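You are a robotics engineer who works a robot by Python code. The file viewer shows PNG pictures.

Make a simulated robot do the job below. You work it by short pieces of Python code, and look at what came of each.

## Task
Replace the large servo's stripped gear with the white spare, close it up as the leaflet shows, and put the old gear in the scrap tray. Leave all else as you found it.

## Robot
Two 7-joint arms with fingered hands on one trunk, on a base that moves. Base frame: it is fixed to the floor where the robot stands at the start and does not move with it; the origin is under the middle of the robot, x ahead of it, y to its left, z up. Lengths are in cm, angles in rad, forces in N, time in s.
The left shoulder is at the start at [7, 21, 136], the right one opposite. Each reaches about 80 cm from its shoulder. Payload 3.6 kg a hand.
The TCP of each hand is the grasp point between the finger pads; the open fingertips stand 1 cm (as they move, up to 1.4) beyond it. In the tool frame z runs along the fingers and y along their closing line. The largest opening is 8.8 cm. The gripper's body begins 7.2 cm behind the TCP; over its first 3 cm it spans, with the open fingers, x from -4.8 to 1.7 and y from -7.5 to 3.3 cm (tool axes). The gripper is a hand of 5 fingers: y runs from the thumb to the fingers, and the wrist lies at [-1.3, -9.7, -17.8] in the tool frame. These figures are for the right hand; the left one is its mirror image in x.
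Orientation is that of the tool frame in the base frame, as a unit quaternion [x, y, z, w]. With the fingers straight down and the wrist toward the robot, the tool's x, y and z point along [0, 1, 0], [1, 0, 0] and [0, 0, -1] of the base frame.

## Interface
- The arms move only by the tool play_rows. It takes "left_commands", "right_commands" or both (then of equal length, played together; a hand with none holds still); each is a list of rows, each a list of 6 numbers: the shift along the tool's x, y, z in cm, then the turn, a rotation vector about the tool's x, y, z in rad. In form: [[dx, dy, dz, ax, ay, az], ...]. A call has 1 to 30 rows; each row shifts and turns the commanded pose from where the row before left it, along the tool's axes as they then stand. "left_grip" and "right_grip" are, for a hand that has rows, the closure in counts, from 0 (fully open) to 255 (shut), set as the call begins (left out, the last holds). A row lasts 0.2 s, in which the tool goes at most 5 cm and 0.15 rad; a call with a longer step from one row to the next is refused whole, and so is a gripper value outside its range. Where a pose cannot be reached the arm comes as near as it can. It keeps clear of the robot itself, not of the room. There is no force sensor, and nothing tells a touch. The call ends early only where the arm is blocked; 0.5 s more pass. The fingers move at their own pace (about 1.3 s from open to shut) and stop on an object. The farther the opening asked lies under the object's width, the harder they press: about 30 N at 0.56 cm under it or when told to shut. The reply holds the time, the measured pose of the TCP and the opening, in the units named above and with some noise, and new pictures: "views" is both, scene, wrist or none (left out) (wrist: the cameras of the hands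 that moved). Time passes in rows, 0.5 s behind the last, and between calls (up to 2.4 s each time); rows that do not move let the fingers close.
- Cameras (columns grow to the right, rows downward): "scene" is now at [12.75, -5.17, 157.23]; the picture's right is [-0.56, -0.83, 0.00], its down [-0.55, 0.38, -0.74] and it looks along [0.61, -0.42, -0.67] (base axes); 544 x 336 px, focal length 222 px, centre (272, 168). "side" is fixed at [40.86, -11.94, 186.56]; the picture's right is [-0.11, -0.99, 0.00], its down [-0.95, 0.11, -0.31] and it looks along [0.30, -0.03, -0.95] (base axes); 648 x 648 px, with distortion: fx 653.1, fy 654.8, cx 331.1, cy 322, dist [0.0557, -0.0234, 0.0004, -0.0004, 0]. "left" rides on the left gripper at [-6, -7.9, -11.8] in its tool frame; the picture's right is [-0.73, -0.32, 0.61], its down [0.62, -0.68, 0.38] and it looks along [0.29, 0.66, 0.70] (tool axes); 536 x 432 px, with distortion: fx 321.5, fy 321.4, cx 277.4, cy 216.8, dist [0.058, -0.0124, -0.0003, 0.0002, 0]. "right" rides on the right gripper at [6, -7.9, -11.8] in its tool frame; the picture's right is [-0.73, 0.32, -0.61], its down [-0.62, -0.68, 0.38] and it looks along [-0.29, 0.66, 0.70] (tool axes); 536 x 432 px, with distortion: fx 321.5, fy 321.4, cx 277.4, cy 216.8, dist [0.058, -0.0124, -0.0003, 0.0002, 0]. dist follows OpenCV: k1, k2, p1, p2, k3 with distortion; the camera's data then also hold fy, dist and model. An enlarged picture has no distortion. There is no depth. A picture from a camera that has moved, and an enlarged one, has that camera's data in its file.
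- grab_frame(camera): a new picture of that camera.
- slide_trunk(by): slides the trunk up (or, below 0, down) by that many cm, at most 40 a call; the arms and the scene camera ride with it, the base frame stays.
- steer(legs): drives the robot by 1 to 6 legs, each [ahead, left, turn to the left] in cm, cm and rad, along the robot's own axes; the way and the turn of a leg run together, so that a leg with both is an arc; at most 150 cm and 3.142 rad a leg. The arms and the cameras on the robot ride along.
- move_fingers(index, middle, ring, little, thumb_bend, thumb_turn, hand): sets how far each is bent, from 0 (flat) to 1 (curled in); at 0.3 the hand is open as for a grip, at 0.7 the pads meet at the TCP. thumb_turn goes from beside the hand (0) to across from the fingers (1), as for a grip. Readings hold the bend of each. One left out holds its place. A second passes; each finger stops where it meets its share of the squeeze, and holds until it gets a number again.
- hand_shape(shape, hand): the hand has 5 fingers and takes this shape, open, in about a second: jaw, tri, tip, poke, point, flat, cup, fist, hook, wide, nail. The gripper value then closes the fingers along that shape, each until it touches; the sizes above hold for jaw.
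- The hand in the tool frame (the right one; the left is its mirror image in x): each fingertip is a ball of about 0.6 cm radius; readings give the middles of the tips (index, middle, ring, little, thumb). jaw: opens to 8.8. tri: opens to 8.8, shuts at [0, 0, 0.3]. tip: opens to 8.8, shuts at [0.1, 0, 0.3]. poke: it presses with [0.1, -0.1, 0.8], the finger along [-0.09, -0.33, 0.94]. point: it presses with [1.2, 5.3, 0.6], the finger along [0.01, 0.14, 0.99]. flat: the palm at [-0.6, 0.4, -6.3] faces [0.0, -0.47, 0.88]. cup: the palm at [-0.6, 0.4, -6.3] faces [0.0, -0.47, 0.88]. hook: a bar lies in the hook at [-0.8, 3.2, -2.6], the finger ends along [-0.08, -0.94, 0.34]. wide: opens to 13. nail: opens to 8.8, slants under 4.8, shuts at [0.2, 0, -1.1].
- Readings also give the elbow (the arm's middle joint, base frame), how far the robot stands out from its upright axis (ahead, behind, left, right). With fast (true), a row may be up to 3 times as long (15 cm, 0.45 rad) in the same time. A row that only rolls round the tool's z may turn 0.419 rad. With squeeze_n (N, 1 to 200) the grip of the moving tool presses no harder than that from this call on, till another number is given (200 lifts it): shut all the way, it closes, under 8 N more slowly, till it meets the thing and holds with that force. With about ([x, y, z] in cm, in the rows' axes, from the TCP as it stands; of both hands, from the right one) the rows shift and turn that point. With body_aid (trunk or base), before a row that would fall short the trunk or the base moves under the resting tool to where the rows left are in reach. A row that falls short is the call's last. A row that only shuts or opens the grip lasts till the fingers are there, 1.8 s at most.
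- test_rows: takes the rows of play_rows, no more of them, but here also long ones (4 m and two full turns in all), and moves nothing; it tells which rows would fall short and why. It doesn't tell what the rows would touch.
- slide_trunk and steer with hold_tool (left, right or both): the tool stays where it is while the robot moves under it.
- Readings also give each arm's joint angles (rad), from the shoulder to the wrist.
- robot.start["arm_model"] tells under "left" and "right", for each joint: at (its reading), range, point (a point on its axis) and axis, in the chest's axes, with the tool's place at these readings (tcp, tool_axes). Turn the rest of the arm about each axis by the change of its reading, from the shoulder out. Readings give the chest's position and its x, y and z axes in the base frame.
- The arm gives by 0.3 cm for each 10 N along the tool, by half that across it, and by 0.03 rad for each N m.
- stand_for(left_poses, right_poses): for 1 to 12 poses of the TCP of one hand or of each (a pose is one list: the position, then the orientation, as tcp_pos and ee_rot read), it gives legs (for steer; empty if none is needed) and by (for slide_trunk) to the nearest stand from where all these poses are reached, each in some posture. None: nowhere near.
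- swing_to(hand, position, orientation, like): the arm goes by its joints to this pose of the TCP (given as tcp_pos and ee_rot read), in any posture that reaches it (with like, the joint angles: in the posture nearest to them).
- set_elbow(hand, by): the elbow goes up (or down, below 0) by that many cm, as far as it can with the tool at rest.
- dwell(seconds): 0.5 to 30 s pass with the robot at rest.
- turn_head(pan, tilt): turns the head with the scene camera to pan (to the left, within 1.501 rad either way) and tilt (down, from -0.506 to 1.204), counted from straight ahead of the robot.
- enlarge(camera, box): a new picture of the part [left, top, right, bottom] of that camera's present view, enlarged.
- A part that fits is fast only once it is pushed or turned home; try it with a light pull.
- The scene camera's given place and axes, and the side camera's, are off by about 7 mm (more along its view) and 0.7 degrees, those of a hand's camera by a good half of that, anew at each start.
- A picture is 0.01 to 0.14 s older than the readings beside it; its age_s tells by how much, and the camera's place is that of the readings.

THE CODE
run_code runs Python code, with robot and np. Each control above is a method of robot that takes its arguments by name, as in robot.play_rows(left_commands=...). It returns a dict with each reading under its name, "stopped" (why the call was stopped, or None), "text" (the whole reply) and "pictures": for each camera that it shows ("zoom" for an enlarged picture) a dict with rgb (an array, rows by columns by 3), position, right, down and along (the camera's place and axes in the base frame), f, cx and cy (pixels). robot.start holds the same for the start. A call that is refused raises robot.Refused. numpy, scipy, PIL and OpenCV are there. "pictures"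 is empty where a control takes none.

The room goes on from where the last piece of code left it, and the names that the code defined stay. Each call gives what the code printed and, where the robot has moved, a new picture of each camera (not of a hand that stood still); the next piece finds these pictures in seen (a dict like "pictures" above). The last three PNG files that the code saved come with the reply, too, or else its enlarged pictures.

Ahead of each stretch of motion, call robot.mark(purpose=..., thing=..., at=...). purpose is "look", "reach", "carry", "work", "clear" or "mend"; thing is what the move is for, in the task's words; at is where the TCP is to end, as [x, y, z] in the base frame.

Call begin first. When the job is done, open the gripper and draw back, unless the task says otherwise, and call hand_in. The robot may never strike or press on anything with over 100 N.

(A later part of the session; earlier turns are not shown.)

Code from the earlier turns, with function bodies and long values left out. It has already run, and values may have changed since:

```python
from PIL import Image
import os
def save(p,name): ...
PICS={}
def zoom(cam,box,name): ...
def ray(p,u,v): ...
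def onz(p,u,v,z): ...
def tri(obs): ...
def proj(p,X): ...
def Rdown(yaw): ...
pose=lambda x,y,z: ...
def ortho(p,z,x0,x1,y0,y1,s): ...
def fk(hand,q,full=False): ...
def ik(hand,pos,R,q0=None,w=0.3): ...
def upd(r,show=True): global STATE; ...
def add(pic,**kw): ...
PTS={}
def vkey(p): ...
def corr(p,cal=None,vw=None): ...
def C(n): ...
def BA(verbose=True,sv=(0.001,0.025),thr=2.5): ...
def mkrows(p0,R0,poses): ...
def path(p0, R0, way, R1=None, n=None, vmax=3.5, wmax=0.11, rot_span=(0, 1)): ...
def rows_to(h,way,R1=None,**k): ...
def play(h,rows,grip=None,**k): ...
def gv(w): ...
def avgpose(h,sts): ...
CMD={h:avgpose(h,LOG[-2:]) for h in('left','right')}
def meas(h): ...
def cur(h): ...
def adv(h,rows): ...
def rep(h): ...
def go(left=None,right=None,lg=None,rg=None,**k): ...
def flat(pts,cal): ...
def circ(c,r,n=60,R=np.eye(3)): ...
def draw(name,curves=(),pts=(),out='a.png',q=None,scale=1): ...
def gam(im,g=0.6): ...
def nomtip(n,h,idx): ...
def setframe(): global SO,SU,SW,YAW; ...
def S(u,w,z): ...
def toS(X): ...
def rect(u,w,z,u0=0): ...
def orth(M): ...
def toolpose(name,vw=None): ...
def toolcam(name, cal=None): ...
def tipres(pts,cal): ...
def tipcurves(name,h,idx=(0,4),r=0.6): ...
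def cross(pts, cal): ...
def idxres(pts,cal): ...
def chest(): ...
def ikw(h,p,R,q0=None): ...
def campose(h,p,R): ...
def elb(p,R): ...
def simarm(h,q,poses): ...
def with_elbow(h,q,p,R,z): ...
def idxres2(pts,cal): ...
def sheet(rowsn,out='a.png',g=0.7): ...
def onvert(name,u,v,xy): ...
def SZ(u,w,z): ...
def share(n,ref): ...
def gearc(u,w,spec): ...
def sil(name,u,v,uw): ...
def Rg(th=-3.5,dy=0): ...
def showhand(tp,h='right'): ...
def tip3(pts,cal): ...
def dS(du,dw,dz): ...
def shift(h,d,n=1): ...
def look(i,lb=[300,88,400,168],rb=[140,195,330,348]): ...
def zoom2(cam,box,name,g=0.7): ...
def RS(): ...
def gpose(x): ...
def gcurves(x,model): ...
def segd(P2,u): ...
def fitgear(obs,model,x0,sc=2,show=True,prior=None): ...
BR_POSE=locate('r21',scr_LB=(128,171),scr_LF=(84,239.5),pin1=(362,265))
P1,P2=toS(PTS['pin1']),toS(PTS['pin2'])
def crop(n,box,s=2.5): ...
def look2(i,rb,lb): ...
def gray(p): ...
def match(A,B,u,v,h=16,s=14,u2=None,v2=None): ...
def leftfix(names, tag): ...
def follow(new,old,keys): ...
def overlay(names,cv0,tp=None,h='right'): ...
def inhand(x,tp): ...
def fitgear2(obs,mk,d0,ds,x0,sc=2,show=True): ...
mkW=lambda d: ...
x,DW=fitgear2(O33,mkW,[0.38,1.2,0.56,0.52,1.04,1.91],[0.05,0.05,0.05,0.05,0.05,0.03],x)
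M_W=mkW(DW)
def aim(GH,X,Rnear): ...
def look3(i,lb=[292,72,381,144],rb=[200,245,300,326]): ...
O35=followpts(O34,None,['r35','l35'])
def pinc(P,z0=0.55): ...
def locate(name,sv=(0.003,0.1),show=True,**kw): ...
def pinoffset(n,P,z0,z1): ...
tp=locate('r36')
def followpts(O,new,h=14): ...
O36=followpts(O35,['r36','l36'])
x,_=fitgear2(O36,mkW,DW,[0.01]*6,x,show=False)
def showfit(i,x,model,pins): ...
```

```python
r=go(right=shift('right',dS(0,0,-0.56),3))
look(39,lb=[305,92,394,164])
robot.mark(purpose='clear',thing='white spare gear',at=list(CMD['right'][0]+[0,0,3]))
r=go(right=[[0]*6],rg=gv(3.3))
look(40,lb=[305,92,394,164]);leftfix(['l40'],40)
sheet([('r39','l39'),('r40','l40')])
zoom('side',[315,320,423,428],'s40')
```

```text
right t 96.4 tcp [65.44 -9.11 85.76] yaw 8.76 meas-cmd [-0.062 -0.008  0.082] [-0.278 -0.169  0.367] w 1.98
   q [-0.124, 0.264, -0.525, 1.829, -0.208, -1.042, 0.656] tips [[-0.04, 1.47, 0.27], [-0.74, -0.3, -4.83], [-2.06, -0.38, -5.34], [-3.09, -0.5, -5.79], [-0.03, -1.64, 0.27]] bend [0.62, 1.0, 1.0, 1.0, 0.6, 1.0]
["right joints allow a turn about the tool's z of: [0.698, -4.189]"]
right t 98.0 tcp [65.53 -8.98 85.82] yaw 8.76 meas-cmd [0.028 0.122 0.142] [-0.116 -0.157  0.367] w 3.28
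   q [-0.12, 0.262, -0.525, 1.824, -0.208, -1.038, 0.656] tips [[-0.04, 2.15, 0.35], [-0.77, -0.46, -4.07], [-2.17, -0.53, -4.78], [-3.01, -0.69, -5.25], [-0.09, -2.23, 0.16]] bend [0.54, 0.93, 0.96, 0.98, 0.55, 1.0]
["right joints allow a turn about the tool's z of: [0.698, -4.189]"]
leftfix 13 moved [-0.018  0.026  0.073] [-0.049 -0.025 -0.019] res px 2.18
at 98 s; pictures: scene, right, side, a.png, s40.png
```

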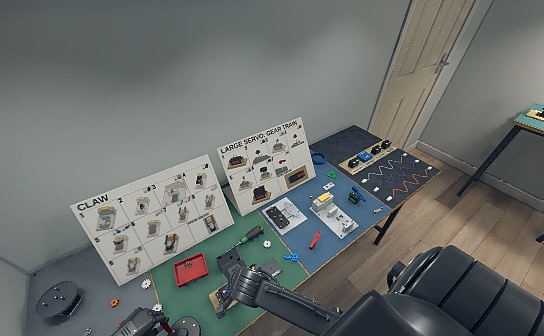

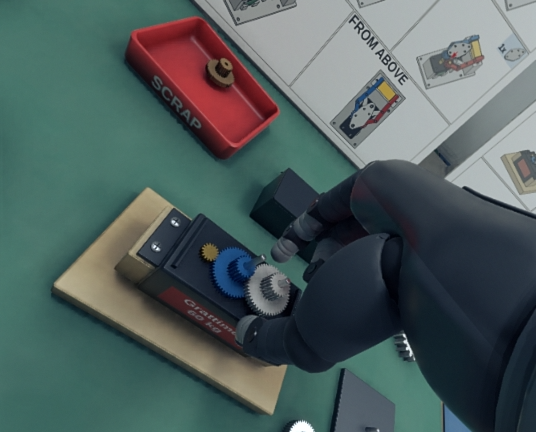

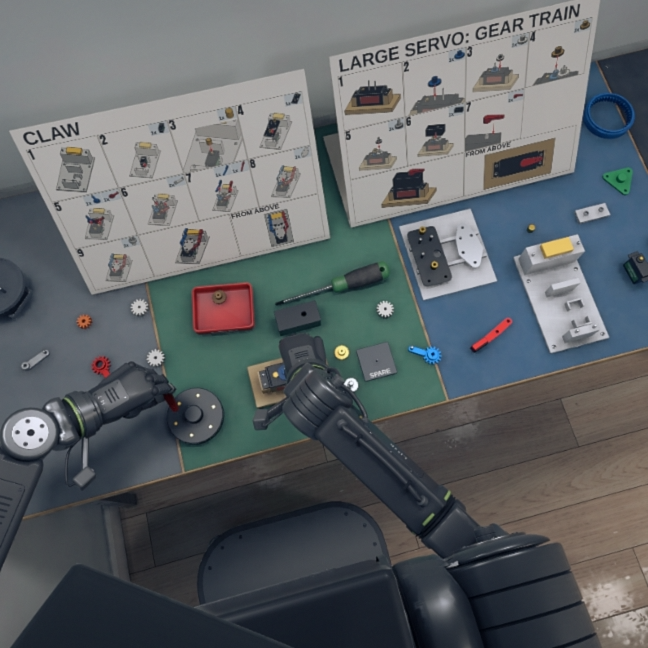

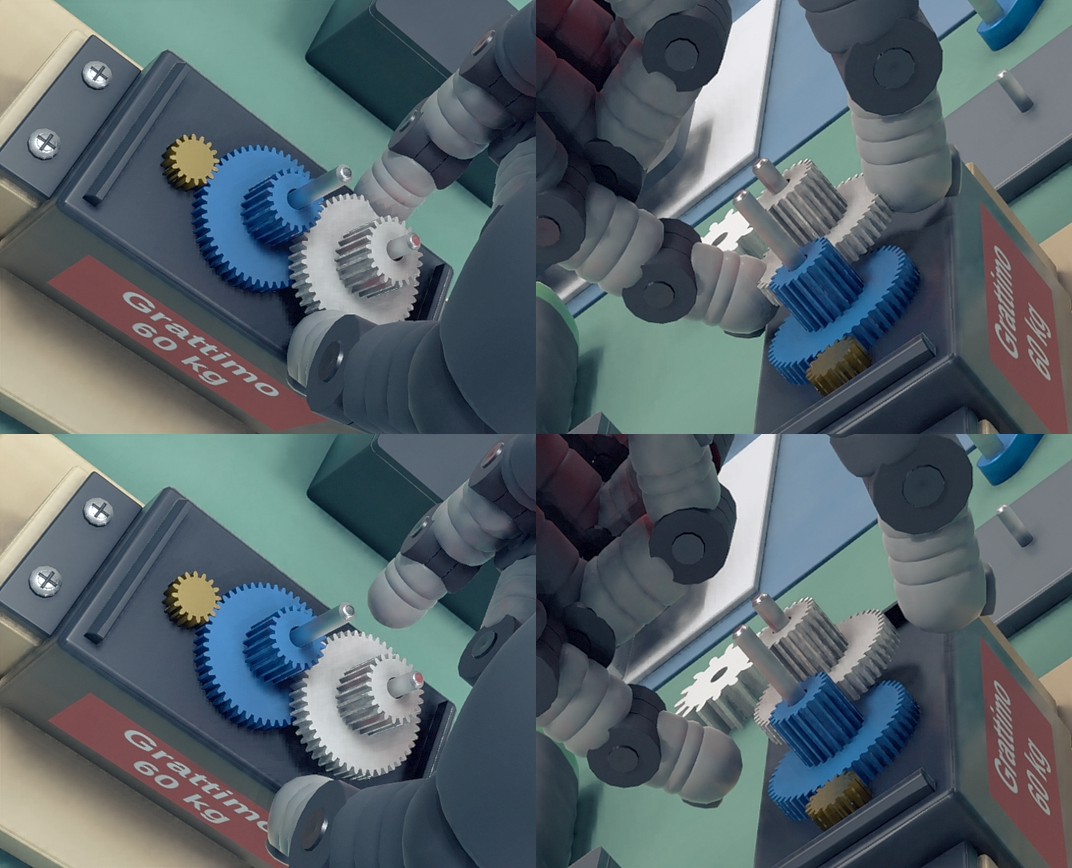

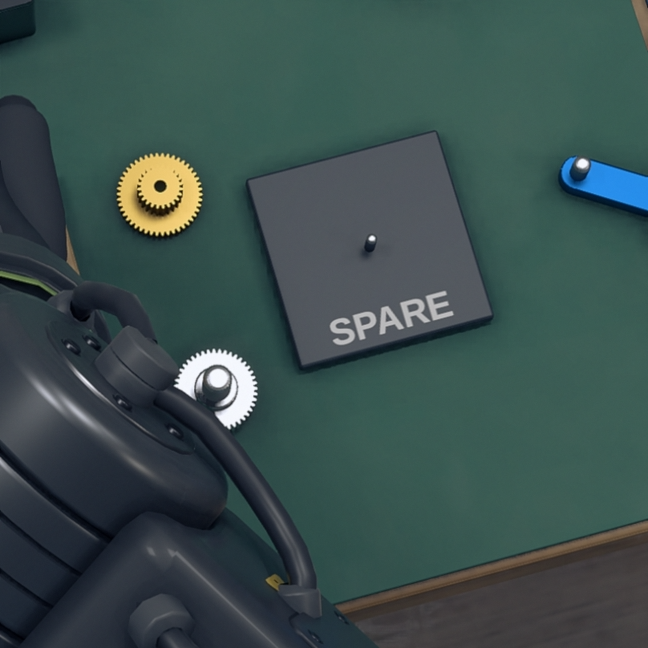

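```python
X,e=tri([(C('r30a'),315.5,253.5),(C('r33a'),296,271),(C('r31a'),315.5,246),(C('s40'),160,186),(C('r24'),355,271)]);print('brass top',toS(X),X,e);BRT=toS(X)
X,e=tri([(C('r30a'),226,381),(C('r33a'),202,399),(C('s40'),218,379),(C('l33'),412,233),(C('r23b'),168,408)]);print('grey top',toS(X),X,e);GRT=toS(X)
tp=locate('r40',scr_LB=(98,76.5),scr_LF=(46,146),pin1=(348.5,176),pin2=(418,245.5));showhand(tp);CMD['right']=tp
PC=np.array([0.03,-0.17,0.3]);Rb=Rg(-2.5)
tg=S(BRT[0],BRT[1],BRT[2]-0.15)-Rb@PC
robot.mark(purpose='reach',thing='brass gear',at=list(tg))
p0=tp[0]
r=go(right=rows_to('right',[p0+[0,0,3.6],S(8.6,1.7,4.0),tg+[0,0,2.5],tg],Rb,n=13),rg=gv(2.8))
zoom('right',[140,195,330,348],'r41')
```

```text
brass top [ 9.298  2.061 -3.077] [ 68.695 -16.831  81.128] [0.017, 0.004, 0.044, 0.019, 0.037]
grey top [ 9.306 -3.801 -2.059] [ 62.903 -17.733  82.147] [0.029, 0.02, 0.031, 0.016, 0.038]
loc r40 [ 0.    -0.144  0.019] [ 0.008  0.029 -0.073] res [-0.2 -0.   1.  -0.8 -1.6  1.5  1.1 -1. ]
tcp [1.077 0.145 1.602] rot [-0.268  0.543  0.016] tips [array([1.114, 2.296, 1.262]), array([ 1.165, -2.085,  1.431])] PC [ 1.074 -0.054  1.251]
right t 101.0 tcp [ 69.   -16.93  81.28] yaw 8.93 meas-cmd [ 0.145 -0.093 -0.005] [-0.199  0.047  0.142] w 3.0
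   q [-0.112, 0.38, -0.424, 1.637, -0.08, -0.768, 0.607] tips [[0.01, 2.0, 0.3], [-0.78, -0.33, -3.93], [-2.07, -0.63, -4.54], [-2.95, -0.76, -5.18], [-0.03, -2.04, 0.21]] bend [0.57, 0.93, 0.95, 0.96, 0.56, 1.0]
["right joints allow a turn about the tool's z of: [1.047, -0.873]"]
at 101 s; pictures: scene, right, side, r41.png
```

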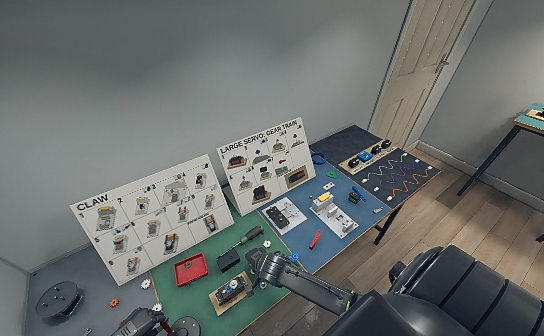

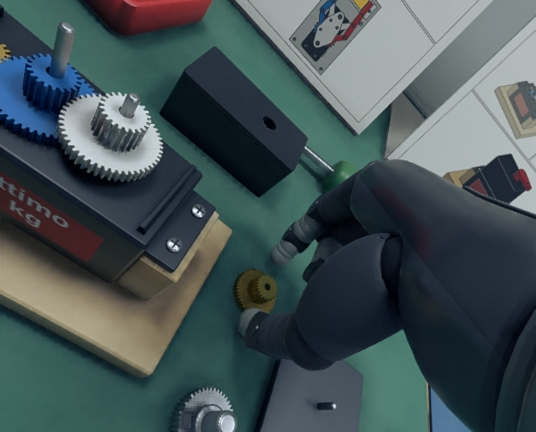

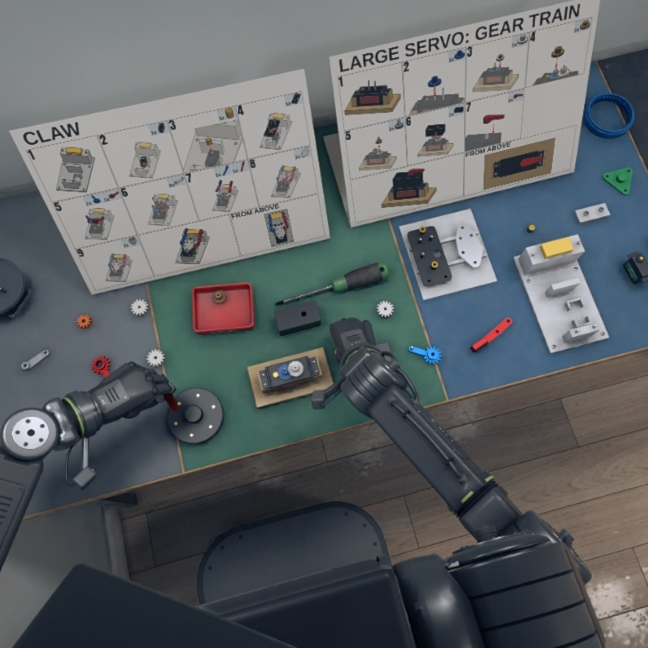

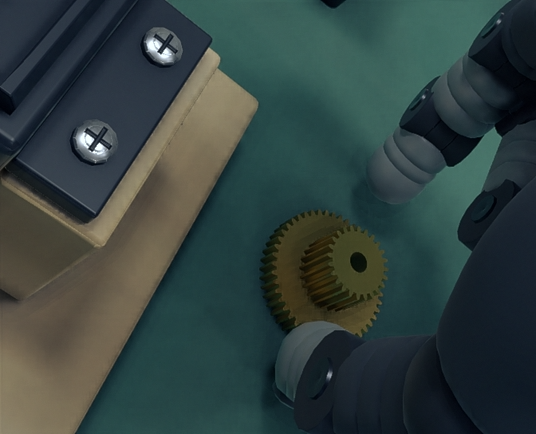

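```python
zoom('right',[0,20,170,157],'r41a');zoom('right',[160,340,380,432],'r41b')
follow('r24','r23',['scr_RB','scr_RF','base_RB']);showhand(locate('r24'))
follow('r41','r23',['scr_RB','scr_RF','base_RB'])
for k in('pin1','pin2'): print(k,proj(C('r41a'),PTS[k]))
Image.fromarray(np.hstack([gam(PICS[n]['rgb'],0.7) for n in('r41a','r41b')])).save('a.png');os.remove('r41a.png');os.remove('r41b.png')
tp=locate('r41');showhand(tp)
X,e=tri([(C('r30a'),315.5,253.5),(C('r33a'),296,271),(C('r31a'),315.5,246),(C('r41'),359,262),(C('r24'),355,271)]);print('brass top',toS(X),X,e)
print('side check',proj(C('s40'),[PTS['pad_BL'],PTS['pad_FL'],PTS['pad_BR'],PTS['bpin']]),'seen (247,180),(301,368),(437,131),(581,163)')
```

```text
loc r24 [ 0.018 -0.091 -0.006] [-0.013 -0.081  0.065] res [-0.8  0.3  1.3  0.1 -0.3 -1. ]
tcp [ 9.341  2.223 -2.695] rot [-3.585 -0.078 -0.078] tips [array([ 9.329,  4.238, -2.869]), array([ 9.374,  0.201, -3.032])] PC [ 9.312  2.072 -3.005]
pin1 [[197.875  19.671]]
pin2 [[402.658 233.256]]
loc r41 [ 0.042 -0.073 -0.007] [-0.07   0.039  0.057] res [-1.1  0.2  1.2  0.   0.  -0.7]
tcp [ 9.42   2.17  -2.896] rot [-2.504  0.04  -0.094] tips [array([ 9.407,  4.181, -3.108]), array([ 9.453,  0.141, -3.195])] PC [ 9.39   2.013 -3.203]
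brass top [ 9.305  1.997 -2.97 ] [ 68.633 -16.848  81.235] [0.032, 0.018, 0.017, 0.016, 0.018]
side check [[246.951 179.143]
 [301.345 367.335]
 [436.232 129.648]
 [582.769 164.543]] seen (247,180),(301,368),(437,131),(581,163)
at 101 s; pictures: a.png
```

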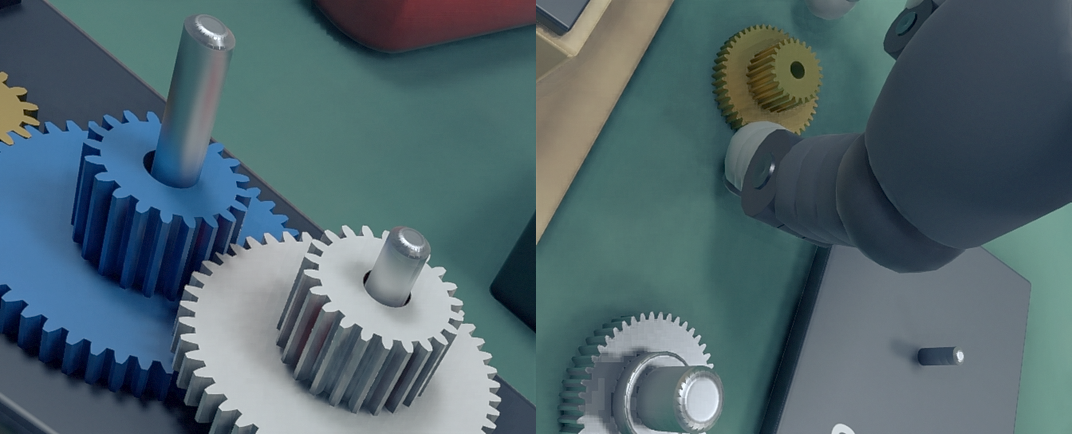

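```python
add('r41a',pin1=(210,28),pin2=(409,238));tp=locate('r41');showhand(tp)
X,e=tri([(C('r30a'),315.5,253.5),(C('r33a'),296,271),(C('r31a'),315.5,246),(C('r41'),359,262),(C('r24'),355,271),(C('s40'),160,186)]);print('brass top',toS(X),e)
Xo=onz(C('r41'),359,262,X[2]);print(toS(Xo),'in hand now',tp[1].T@(Xo-tp[0]))
X0=S(P1[0],P1[1],3.23);print('first grip',BR_POSE[1].T@(X0-BR_POSE[0]))
d=toS(Xo)+[0,0,-0.25]-toS(tp[0]+tp[1]@PC);print(d);CMD['right']=tp
if np.abs(d).max()<0.25:
    r=go(right=shift('right',dS(*d))+[[0]*6]*3,rg=255,squeeze_n=4.5)
    zoom('right',[140,195,330,348],'r42')
    robot.mark(purpose='carry',thing='brass gear',at=list(S(P1[0],0.1,3.3)))
    r=go(right=shift('right',[0,0,1.0],3))
    zoom('right',[140,195,330,348],'r43');sheet([('r42','r43')])
```

```text
loc r41 [ 0.136 -0.138  0.303] [-0.074 -0.021  0.04 ] res [-2.4 -0.9  0.7 -0.5  0.2  0.  -1.2 -0.   2.1  0.5]
tcp [ 9.417  2.205 -2.91 ] rot [-2.583  0.13  -0.402] tips [array([ 9.392,  4.216, -3.12 ]), array([ 9.46 ,  0.177, -3.212])] PC [ 9.387  2.048 -3.217]
brass top [ 9.303  2.016 -2.987] [0.035, 0.02, 0.015, 0.032, 0.024, 0.017]
[ 9.305  2.054 -2.987] in hand now [ 0.113 -0.153  0.07 ]
first grip [ 0.087 -0.229  0.018]
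[-0.083  0.006 -0.02 ]
right t 103.2 tcp [ 68.93 -16.9   81.32] yaw 8.93 meas-cmd [ 0.082 -0.056  0.044] [-0.331  0.109 -0.262] w 0.77
   q [-0.112, 0.379, -0.424, 1.637, -0.082, -0.768, 0.607] tips [[0.11, 0.86, 0.36], [-0.7, -0.28, -4.66], [-2.13, -0.55, -5.1], [-3.03, -0.74, -5.69], [-0.05, -1.1, 0.21]] bend [0.66, 0.98, 0.99, 1.0, 0.65, 1.0]
["right joints allow a turn about the tool's z of: [1.047, -0.873]"]
right t 104.3 tcp [ 68.85 -16.9   82.23] yaw 8.93 meas-cmd [ 0.002 -0.056 -0.046] [-0.331  0.109 -0.262] w 0.69
   q [-0.119, 0.389, -0.421, 1.677, -0.073, -0.799, 0.604] tips [[0.04, 0.87, 0.37], [-0.74, -0.35, -4.76], [-2.14, -0.42, -5.29], [-3.0, -0.64, -5.71], [-0.01, -1.29, 0.15]] bend [0.66, 0.99, 1.0, 1.0, 0.65, 1.0]
["right joints allow a turn about the tool's z of: [1.047, -3.84]"]
at 104 s; pictures: scene, right, side, a.png
```

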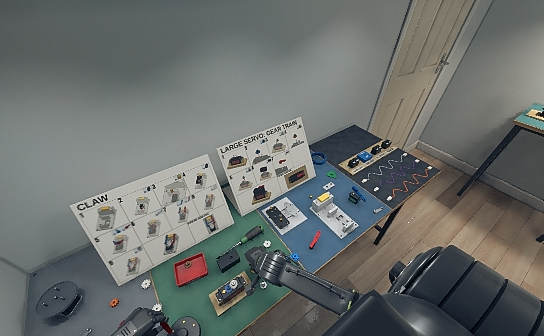

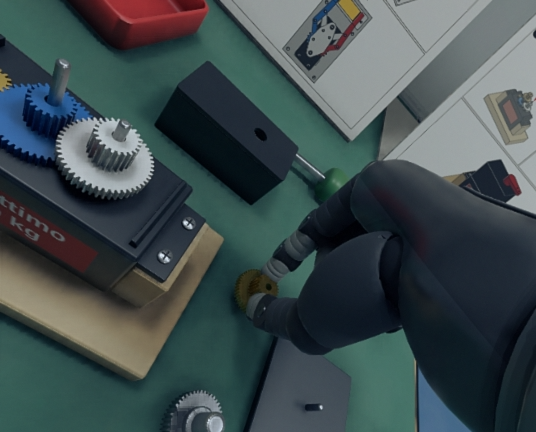

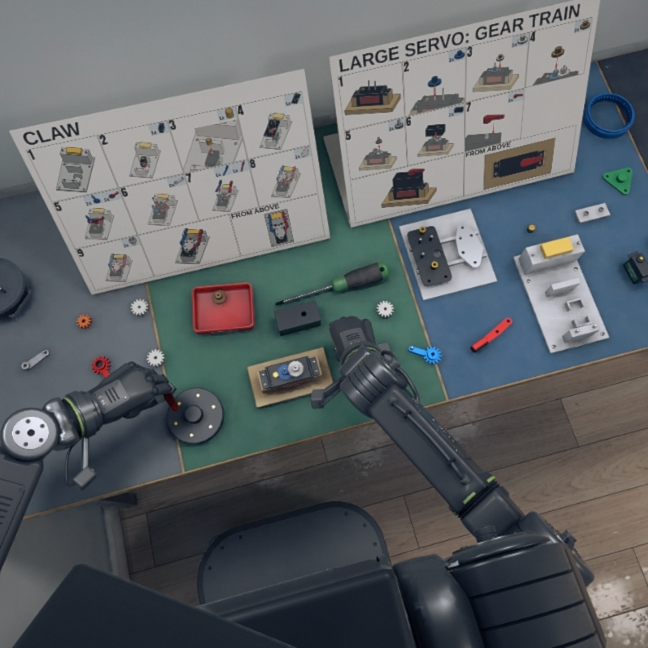

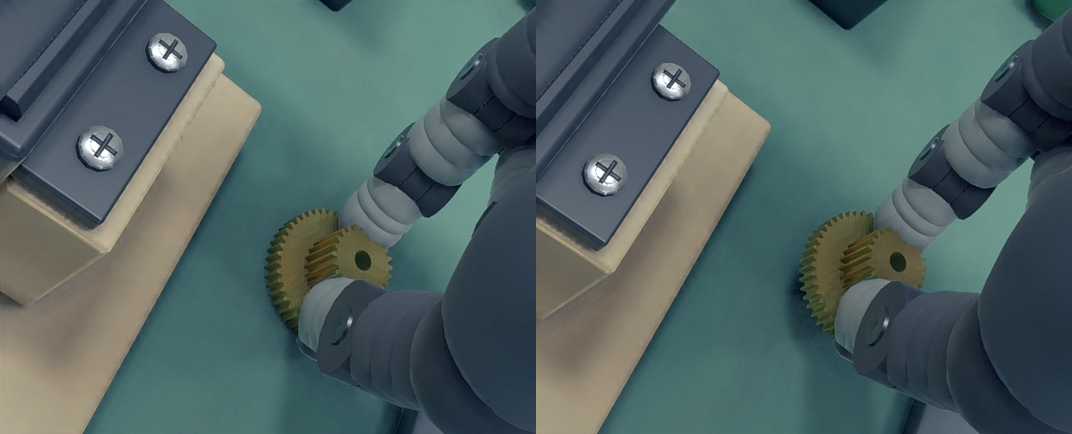

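```python
tp=locate('r43',scr_RB=(136,80),scr_RF=(70,173),base_RB=(235,125));showhand(tp);CMD['right']=(tp[0],Rb)
tg=S(P1[0],P1[1],P1[2]+0.5)-Rb@np.array([0.03,-0.05,1.4]);p0=tp[0]
way=[p0+[0,0,4],S(5.5,1.0,6.0),tg+[0,0,1.0],tg]
print([toS(p).round(1).tolist() for p,R in path(p0,Rb,way,n=12)])
r=go(right=rows_to('right',way,Rb,n=12))
look3(44,lb=[285,76,374,148])
```

```text
loc r43 [-0.021  0.038 -0.019] [-0.018 -0.041 -0.017] res [ 0.1  0.  -0.  -0.1 -0.1  0.2]
tcp [ 9.346  2.159 -1.95 ] rot [-2.438 -0.053 -0.046] tips [array([ 9.305,  3.044, -2.283]), array([ 9.357,  0.876, -2.155])] PC [ 9.316  2.002 -2.257]
[[9.3, 2.2, -1.6], [9.3, 2.2, -0.8], [9.3, 2.1, 0.5], [8.8, 2.0, 2.1], [7.8, 1.7, 3.6], [6.3, 1.3, 4.9], [4.5, 0.9, 5.7], [2.8, 0.5, 6.0], [1.1, 0.3, 6.1], [-0.2, 0.1, 6.1], [-0.6, -0.0, 5.5], [-0.6, -0.0, 5.2]]
right t 107.0 tcp [65.16 -7.27 89.31] yaw 8.93 meas-cmd [ 0.019  0.12  -0.064] [-0.199  0.047  0.142] w 0.69
   q [-0.134, 0.229, -0.546, 1.941, -0.276, -1.133, 0.646] tips [[0.04, 0.87, 0.37], [-0.74, -0.35, -4.76], [-2.14, -0.42, -5.29], [-3.0, -0.64, -5.71], [0.0, -1.14, 0.22]] bend [0.66, 0.99, 1.0, 1.0, 0.65, 1.0]
["right joints allow a turn about the tool's z of: [0.698, -4.538]"]
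leftfix 13 moved [-0.016  0.04   0.077] [-0.048 -0.019 -0.015] res px 1.88
at 107 s; pictures: scene, right, side, r44a.png, r44.png, l44.png
```

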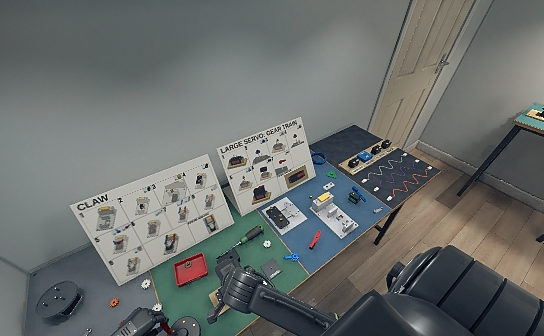

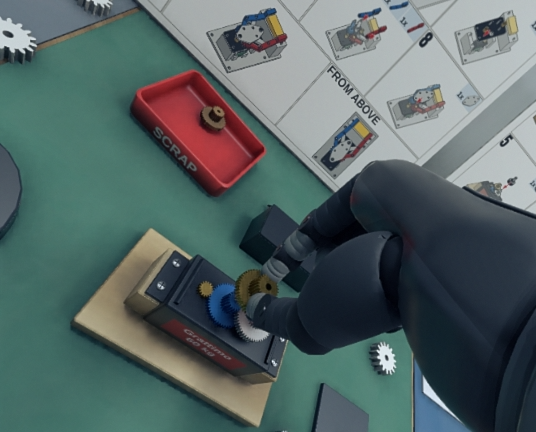

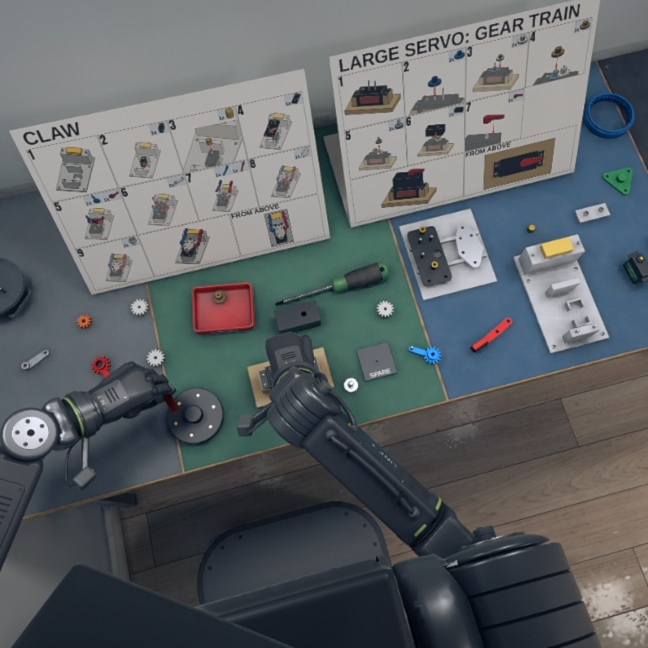

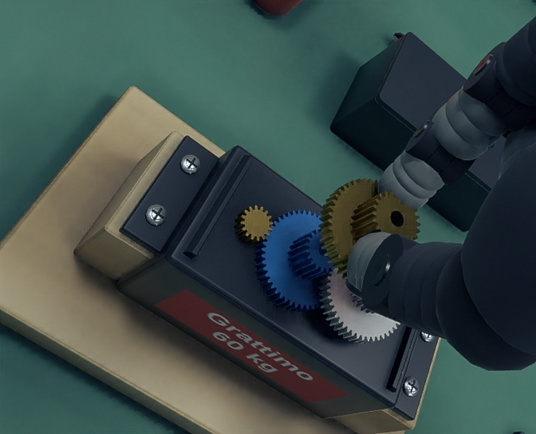

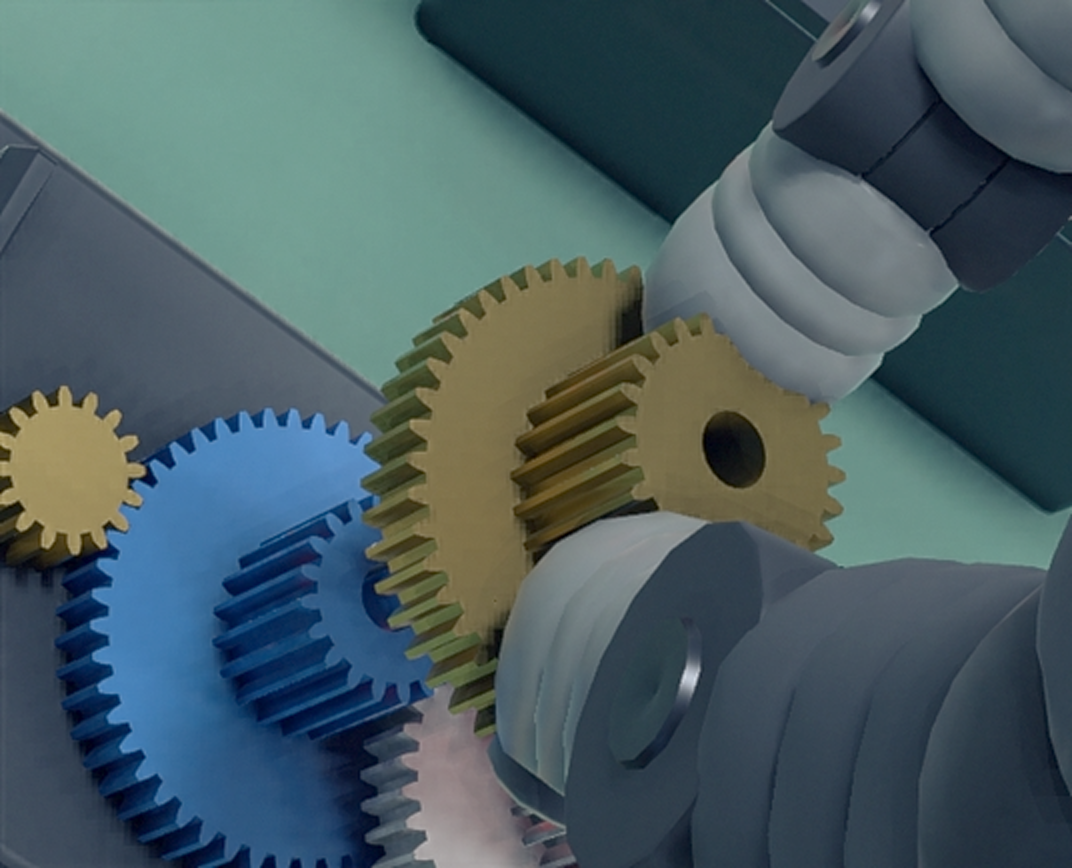

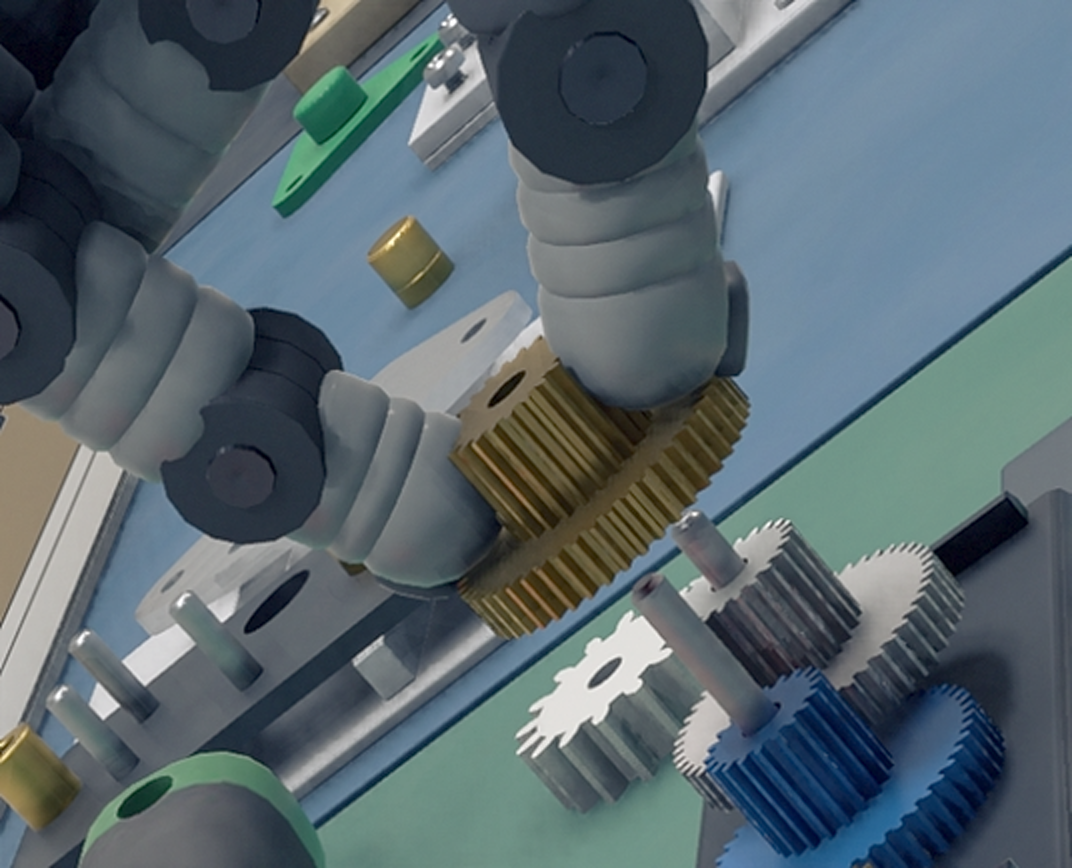

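```python
add('r44a',scr_LB=(190.5,163.5),scr_LF=(156.5,214),scr_RF=(412,386),base_LB=(134,86));add('r44',mot=(33.7,235.3))
tp=locate('r44');showhand(tp)
print(pinoffset('l44',P1,2.4,3.0));print('blue hole',proj(C('r44'),S(P1[0],P1[1],1.82))*2)
mkB=lambda d:[(d[0],0),(d[0],d[2]),(d[1],d[2]),(d[1],d[3])]
O44={'r44':{0:[(434,319),(396,364),(370,419),(362,481),(365,550),(388,622),(425,686),(476,732)],1:[(611,259),(556,259),(504,278),(460,309),(428,361),(410,424),(410,496),(427,572),(453,634)],2:[(546,390),(515,440),(514,510)],3:[(678,319),(634,357),(620,420),(632,492),(830,405),(846,476),(832,543)],('c',3):(734,449)},
 'l44':{0:[(512,638),(570,610),(650,545),(722,460),(750,405)],1:[(461,595),(520,567),(600,505),(680,425)],3:[(452,457),(500,425),(555,360)],('c',3):(507,390)}}
x,DB=fitgear2(O44,mkB,[1.2,0.62,0.45,1.35],[0.05]*4,[-0.6,0,3.8,0,0],show=False);M_B=mkB(DB);print('pin',P1,inhand(x,tp))
showfit(44,x,M_B,pinc(P2,2.4)+pinc(P1,1.82))
```

```text
loc r44 [ 0.087  0.012 -0.001] [0.01  0.072 0.011] res [-0.2  0.6  0.5  0.8  0.4  0.1 -0.7 -0.4 -0.3 -0.9]
tcp [-0.676 -0.095  5.212] rot [-2.415 -0.023 -0.061] tips [array([-0.717,  0.79 ,  4.879]), array([-0.675, -1.225,  4.944])] PC [-0.706 -0.252  4.905]
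('edges', np.float64(-10.25), np.float64(10.0), 'centre px', np.float64(-0.125), 'normal', array([ 0.758, -0.652]), 'px/cm w', np.float64(66.08892525864208))
blue hole [[386.091 600.047]]
bottom [-0.733 -0.239  3.879] lean deg [-0.071  1.697] sd [0.007 0.008 0.009] [0.433 0.415] dims [1.191 0.642 0.408 1.243] 
res [-0.4 -1.  -0.2 -1.   0.3  0.1  0.5 -1.8  0.4 -0.2 -0.9  0.9  0.5  0.7  0.2  0.3  1.7  0.1  0.7 -0.1 -0.4  0.  -1.1 -0.2  1.   0.2 -0.4  0.1  0.9  0.2 -0.
  0.4 -0.2  0.7 -0.4 -4.2 -3.   0.2  1.1  1.6 -0.5 -1.3 -0.5 -0.   0.1 -0.2  0.4 -0.8 -2.1]
pin [-0.605  0.     3.268] (array([ 0.057, -0.201,  1.326]), array([ 0.001,  0.072, -0.997]))
at 107 s; pictures: a.png, b.png
```

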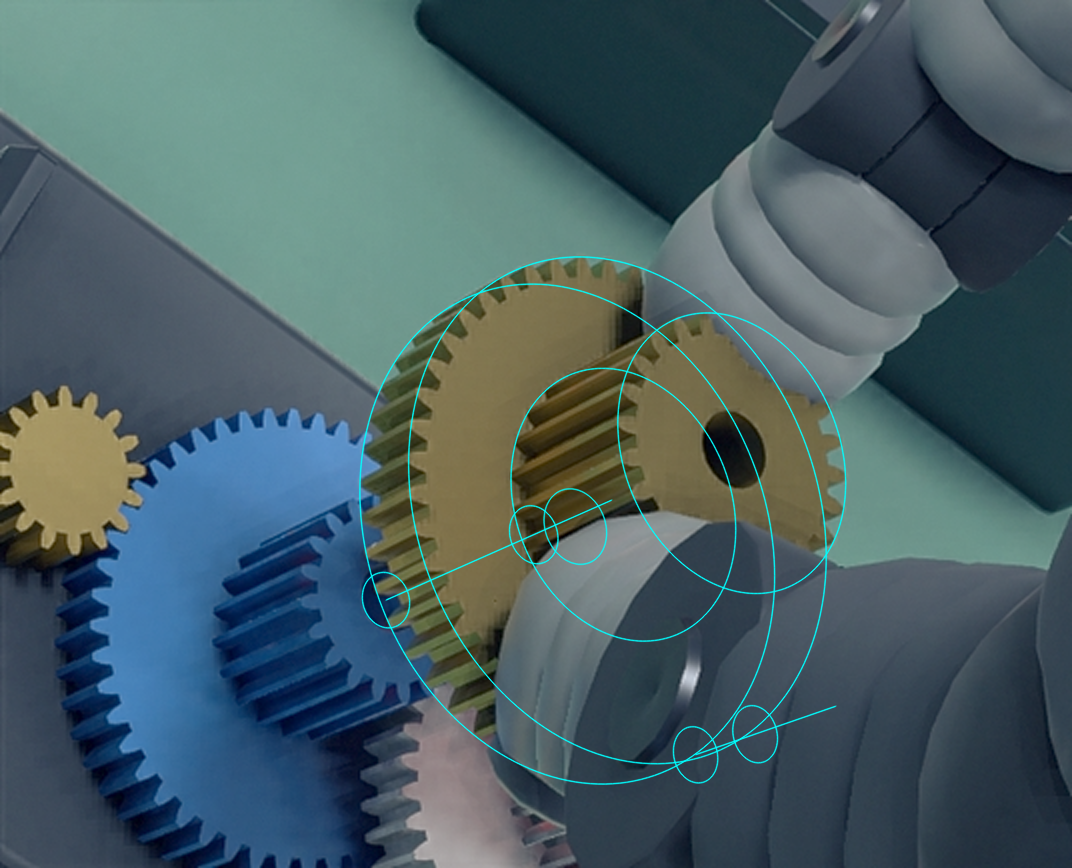

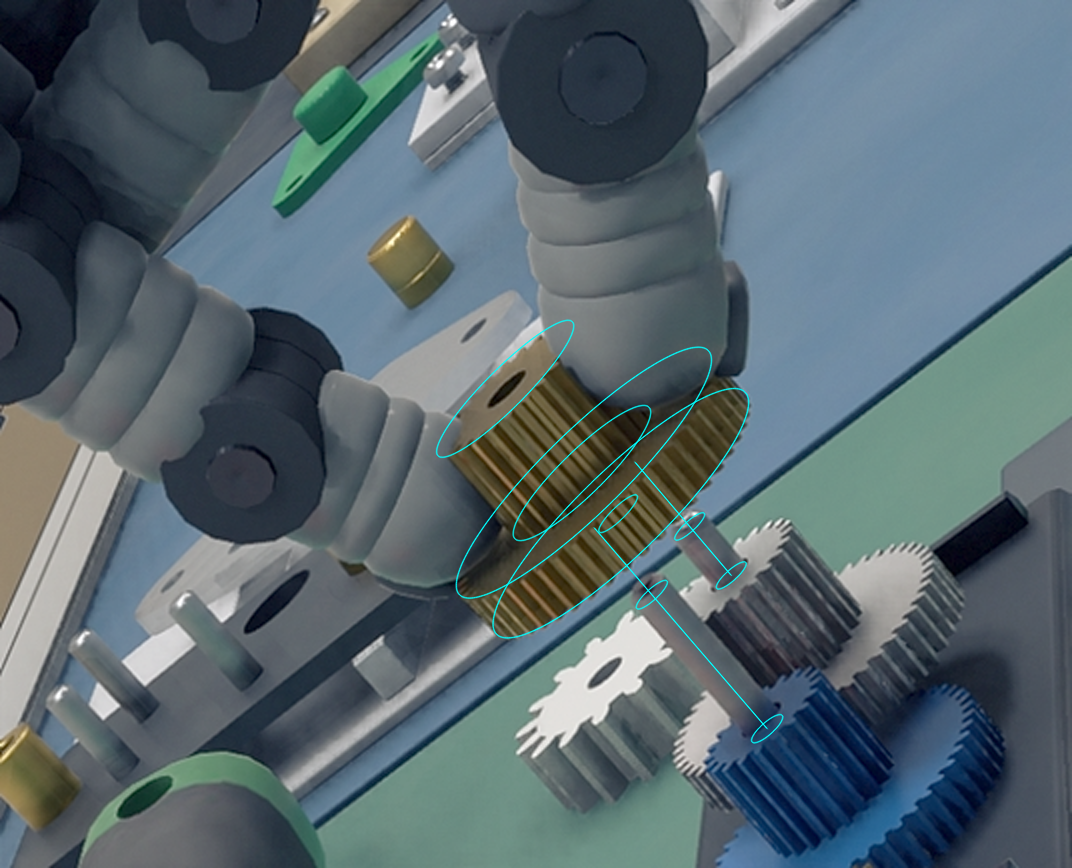

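```python
CMD['right']=tp;GH=inhand(x,tp)
tg,Rt=aim(GH,S(P1[0],P1[1],P1[2]+0.17),tp[1])
r=go(right=rows_to('right',[tg],Rt,n=3))
look3(45,lb=[285,76,374,148])
follow('r45a','r44a',['scr_LB','scr_LF','scr_RF','base_LB'])
m=match(gray(PICS['r44']),gray(PICS['r45']),40,235.3,h=32,s=45);print(m);add('r45',mot=(m[0]-6.3,m[1]))
tp=locate('r45');showhand(tp)
O44['l44'][3]=[(500,425),(555,360)]
O45=followpts(O44,['r45','l45'])
x,_=fitgear2(O45,mkB,DB,[0.01]*4,x,show=False);print('pin',P1,inhand(x,tp))
showfit(45,x,M_B,pinc(P2,2.4)+pinc(P1,1.82))
```

```text
right t 108.2 tcp [65.4  -7.39 88.86] yaw 8.86 meas-cmd [ 0.14  0.01 -0.12] [-0.438 -0.071 -0.003] w 0.64
   q [-0.143, 0.23, -0.546, 1.92, -0.304, -1.086, 0.663] tips [[0.04, 0.87, 0.37], [-0.74, -0.35, -4.76], [-2.14, -0.42, -5.29], [-3.0, -0.64, -5.71], [0.0, -1.14, 0.22]] bend [0.66, 0.99, 1.0, 1.0, 0.65, 1.0]
["right joints allow a turn about the tool's z of: [0.698, -4.538]"]
leftfix 13 moved [-0.024  0.028  0.071] [-0.046 -0.015 -0.021] res px 2.17
None
Traceback (most recent call last):
  File "code92", line 7, in <module>
    m=match(gray(PICS['r44']),gray(PICS['r45']),40,235.3,h=32,s=45);print(m);add('r45',mot=(m[0]-6.3,m[1]))
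                                                                                            ~^^^
TypeError: 'NoneType' object is not subscriptable
at 108 s; pictures: scene, right, side, r45a.png, r45.png, l45.png
```

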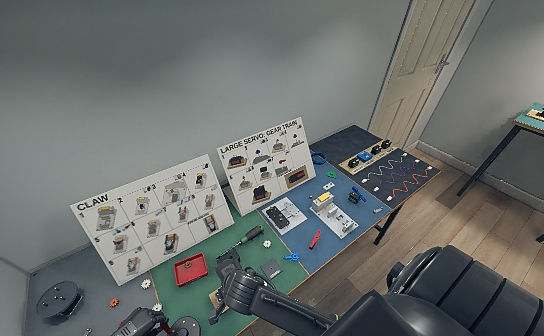

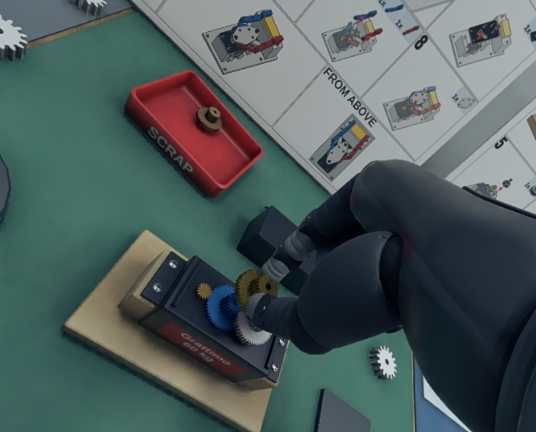

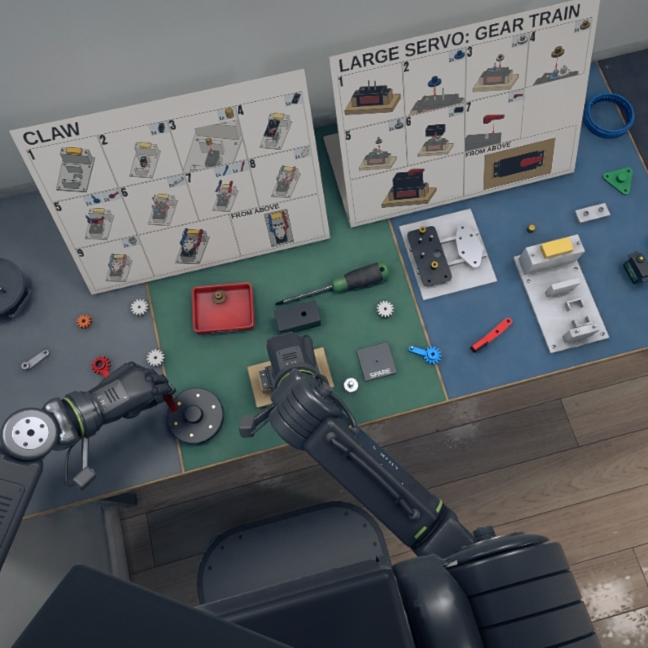

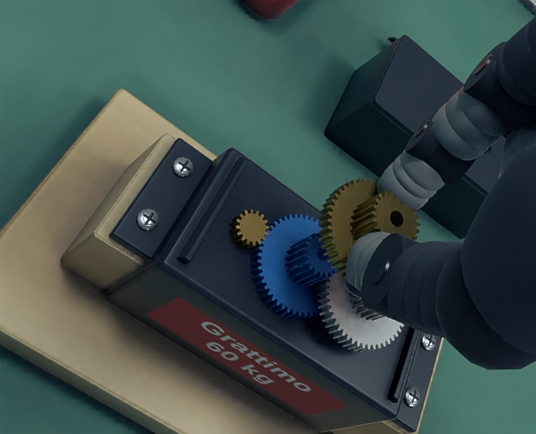

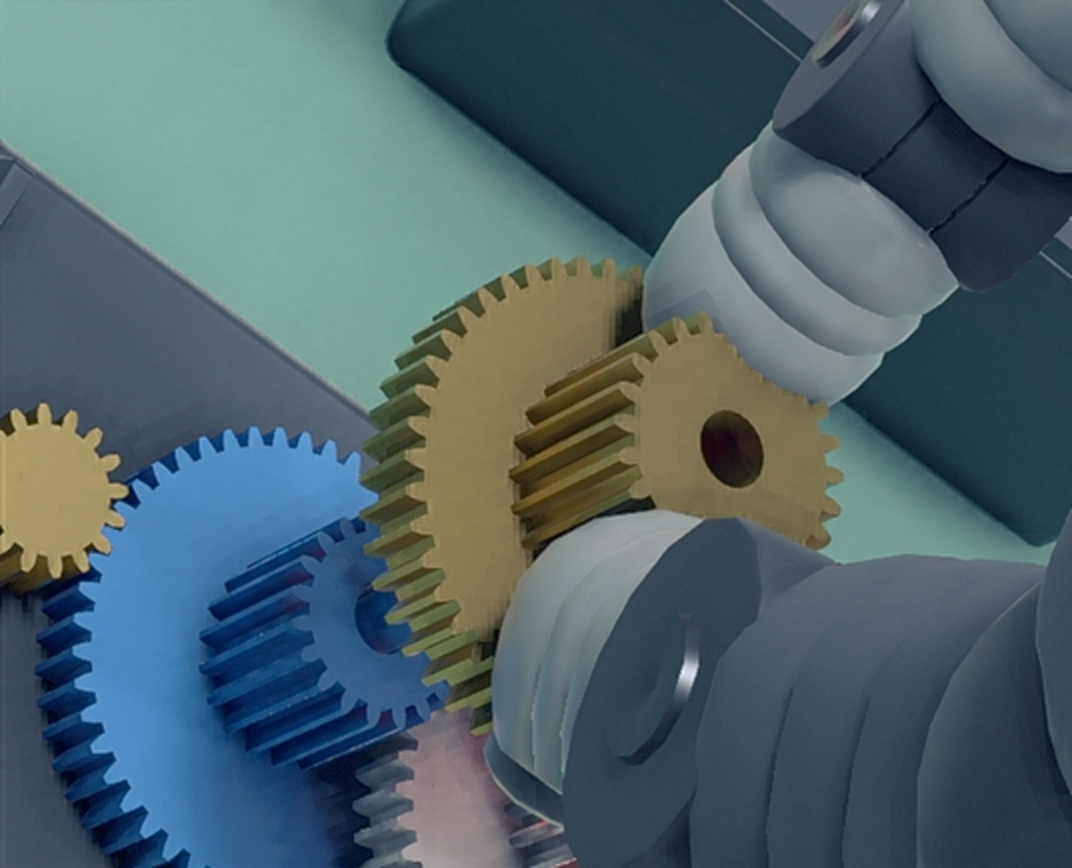

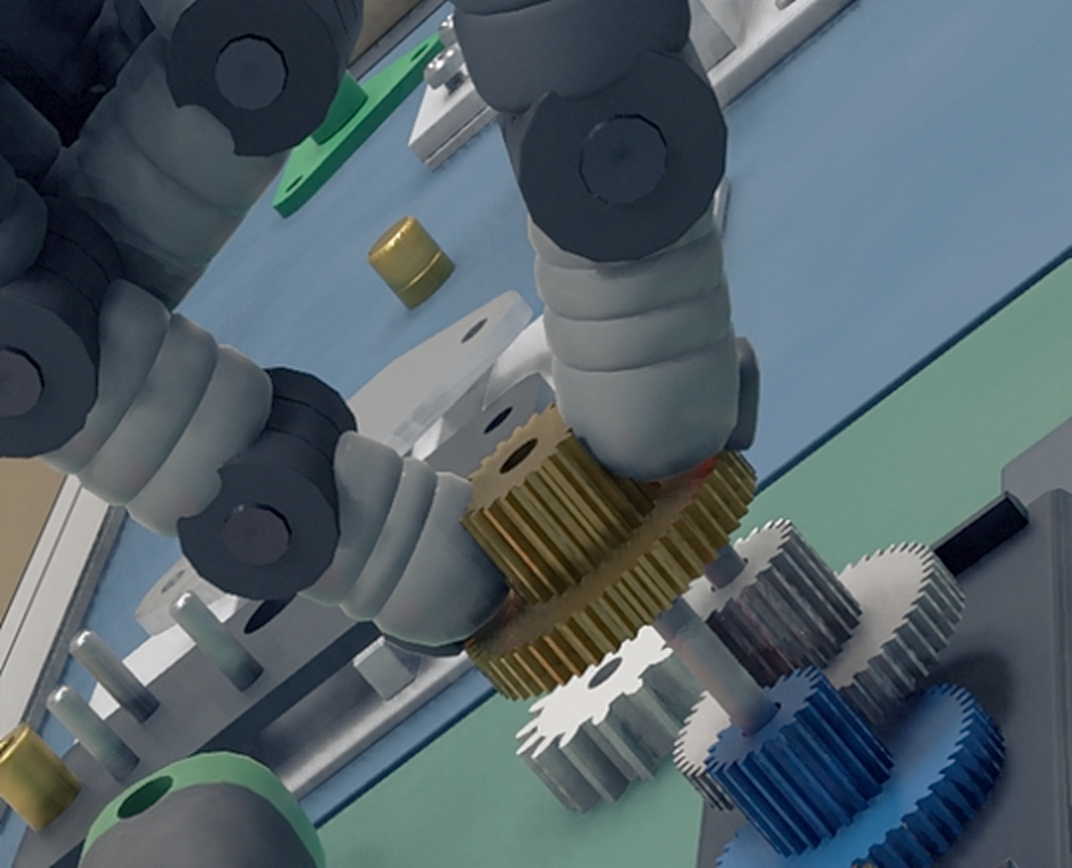

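```python
add('r45',mot=(24.3,245.3))
tp=locate('r45');showhand(tp)
O45={'r45':{k:np.array(v)+[-2,-0.5] for k,v in O44['r44'].items()},
 'l45':{0:[(516,699),(575,673),(655,612),(728,532),(758,478)],1:[(468,655),(528,628),(608,568),(688,492)],3:[(508,492),(563,431)],('c',3):(517,457)}}
x,_=fitgear2(O45,mkB,DB,[0.01]*4,x,show=False);print('pin',P1,inhand(x,tp))
showfit(45,x,M_B,pinc(P2,2.4)+pinc(P1,1.82))
```

```text
loc r45 [ 0.04   0.043 -0.016] [-0.043  0.045  0.039] res [ 0.   0.7  0.5  0.8  0.5  0.1 -0.9 -0.5 -0.4 -0.8]
tcp [-0.506  0.209  4.713] rot [-4.126 -0.291 -0.037] tips [array([-0.545,  1.103,  4.406]), array([-0.504, -0.912,  4.412])] PC [-0.534  0.061  4.401]
bottom [-0.593  0.063  3.429] lean deg [-0.19   0.352] sd [0.007 0.008 0.01 ] [0.435 0.45 ] dims [1.188 0.64  0.407 1.238] 
res [-0.7 -1.4 -0.4 -1.1  0.2  0.1  0.5 -1.9  0.4 -0.4 -1.2  0.6  0.3  0.7  0.3  0.6  2.  -0.   0.7  0.1 -0.7  0.1 -0.6  0.5  0.7  0.  -0.5  0.5  0.5  1.5 -0.2
 -0.1  0.   1.1  1.2 -4.8 -4.5 -0.9  1.1 -1.2  0.1 -2.4 -0.   0.  -0.3 -0.2 -0.1 -0.5]
pin [-0.605  0.     3.268] (array([ 0.094, -0.238,  1.27 ]), array([-0.002,  0.078, -0.997]))
at 108 s; pictures: a.png, b.png
```

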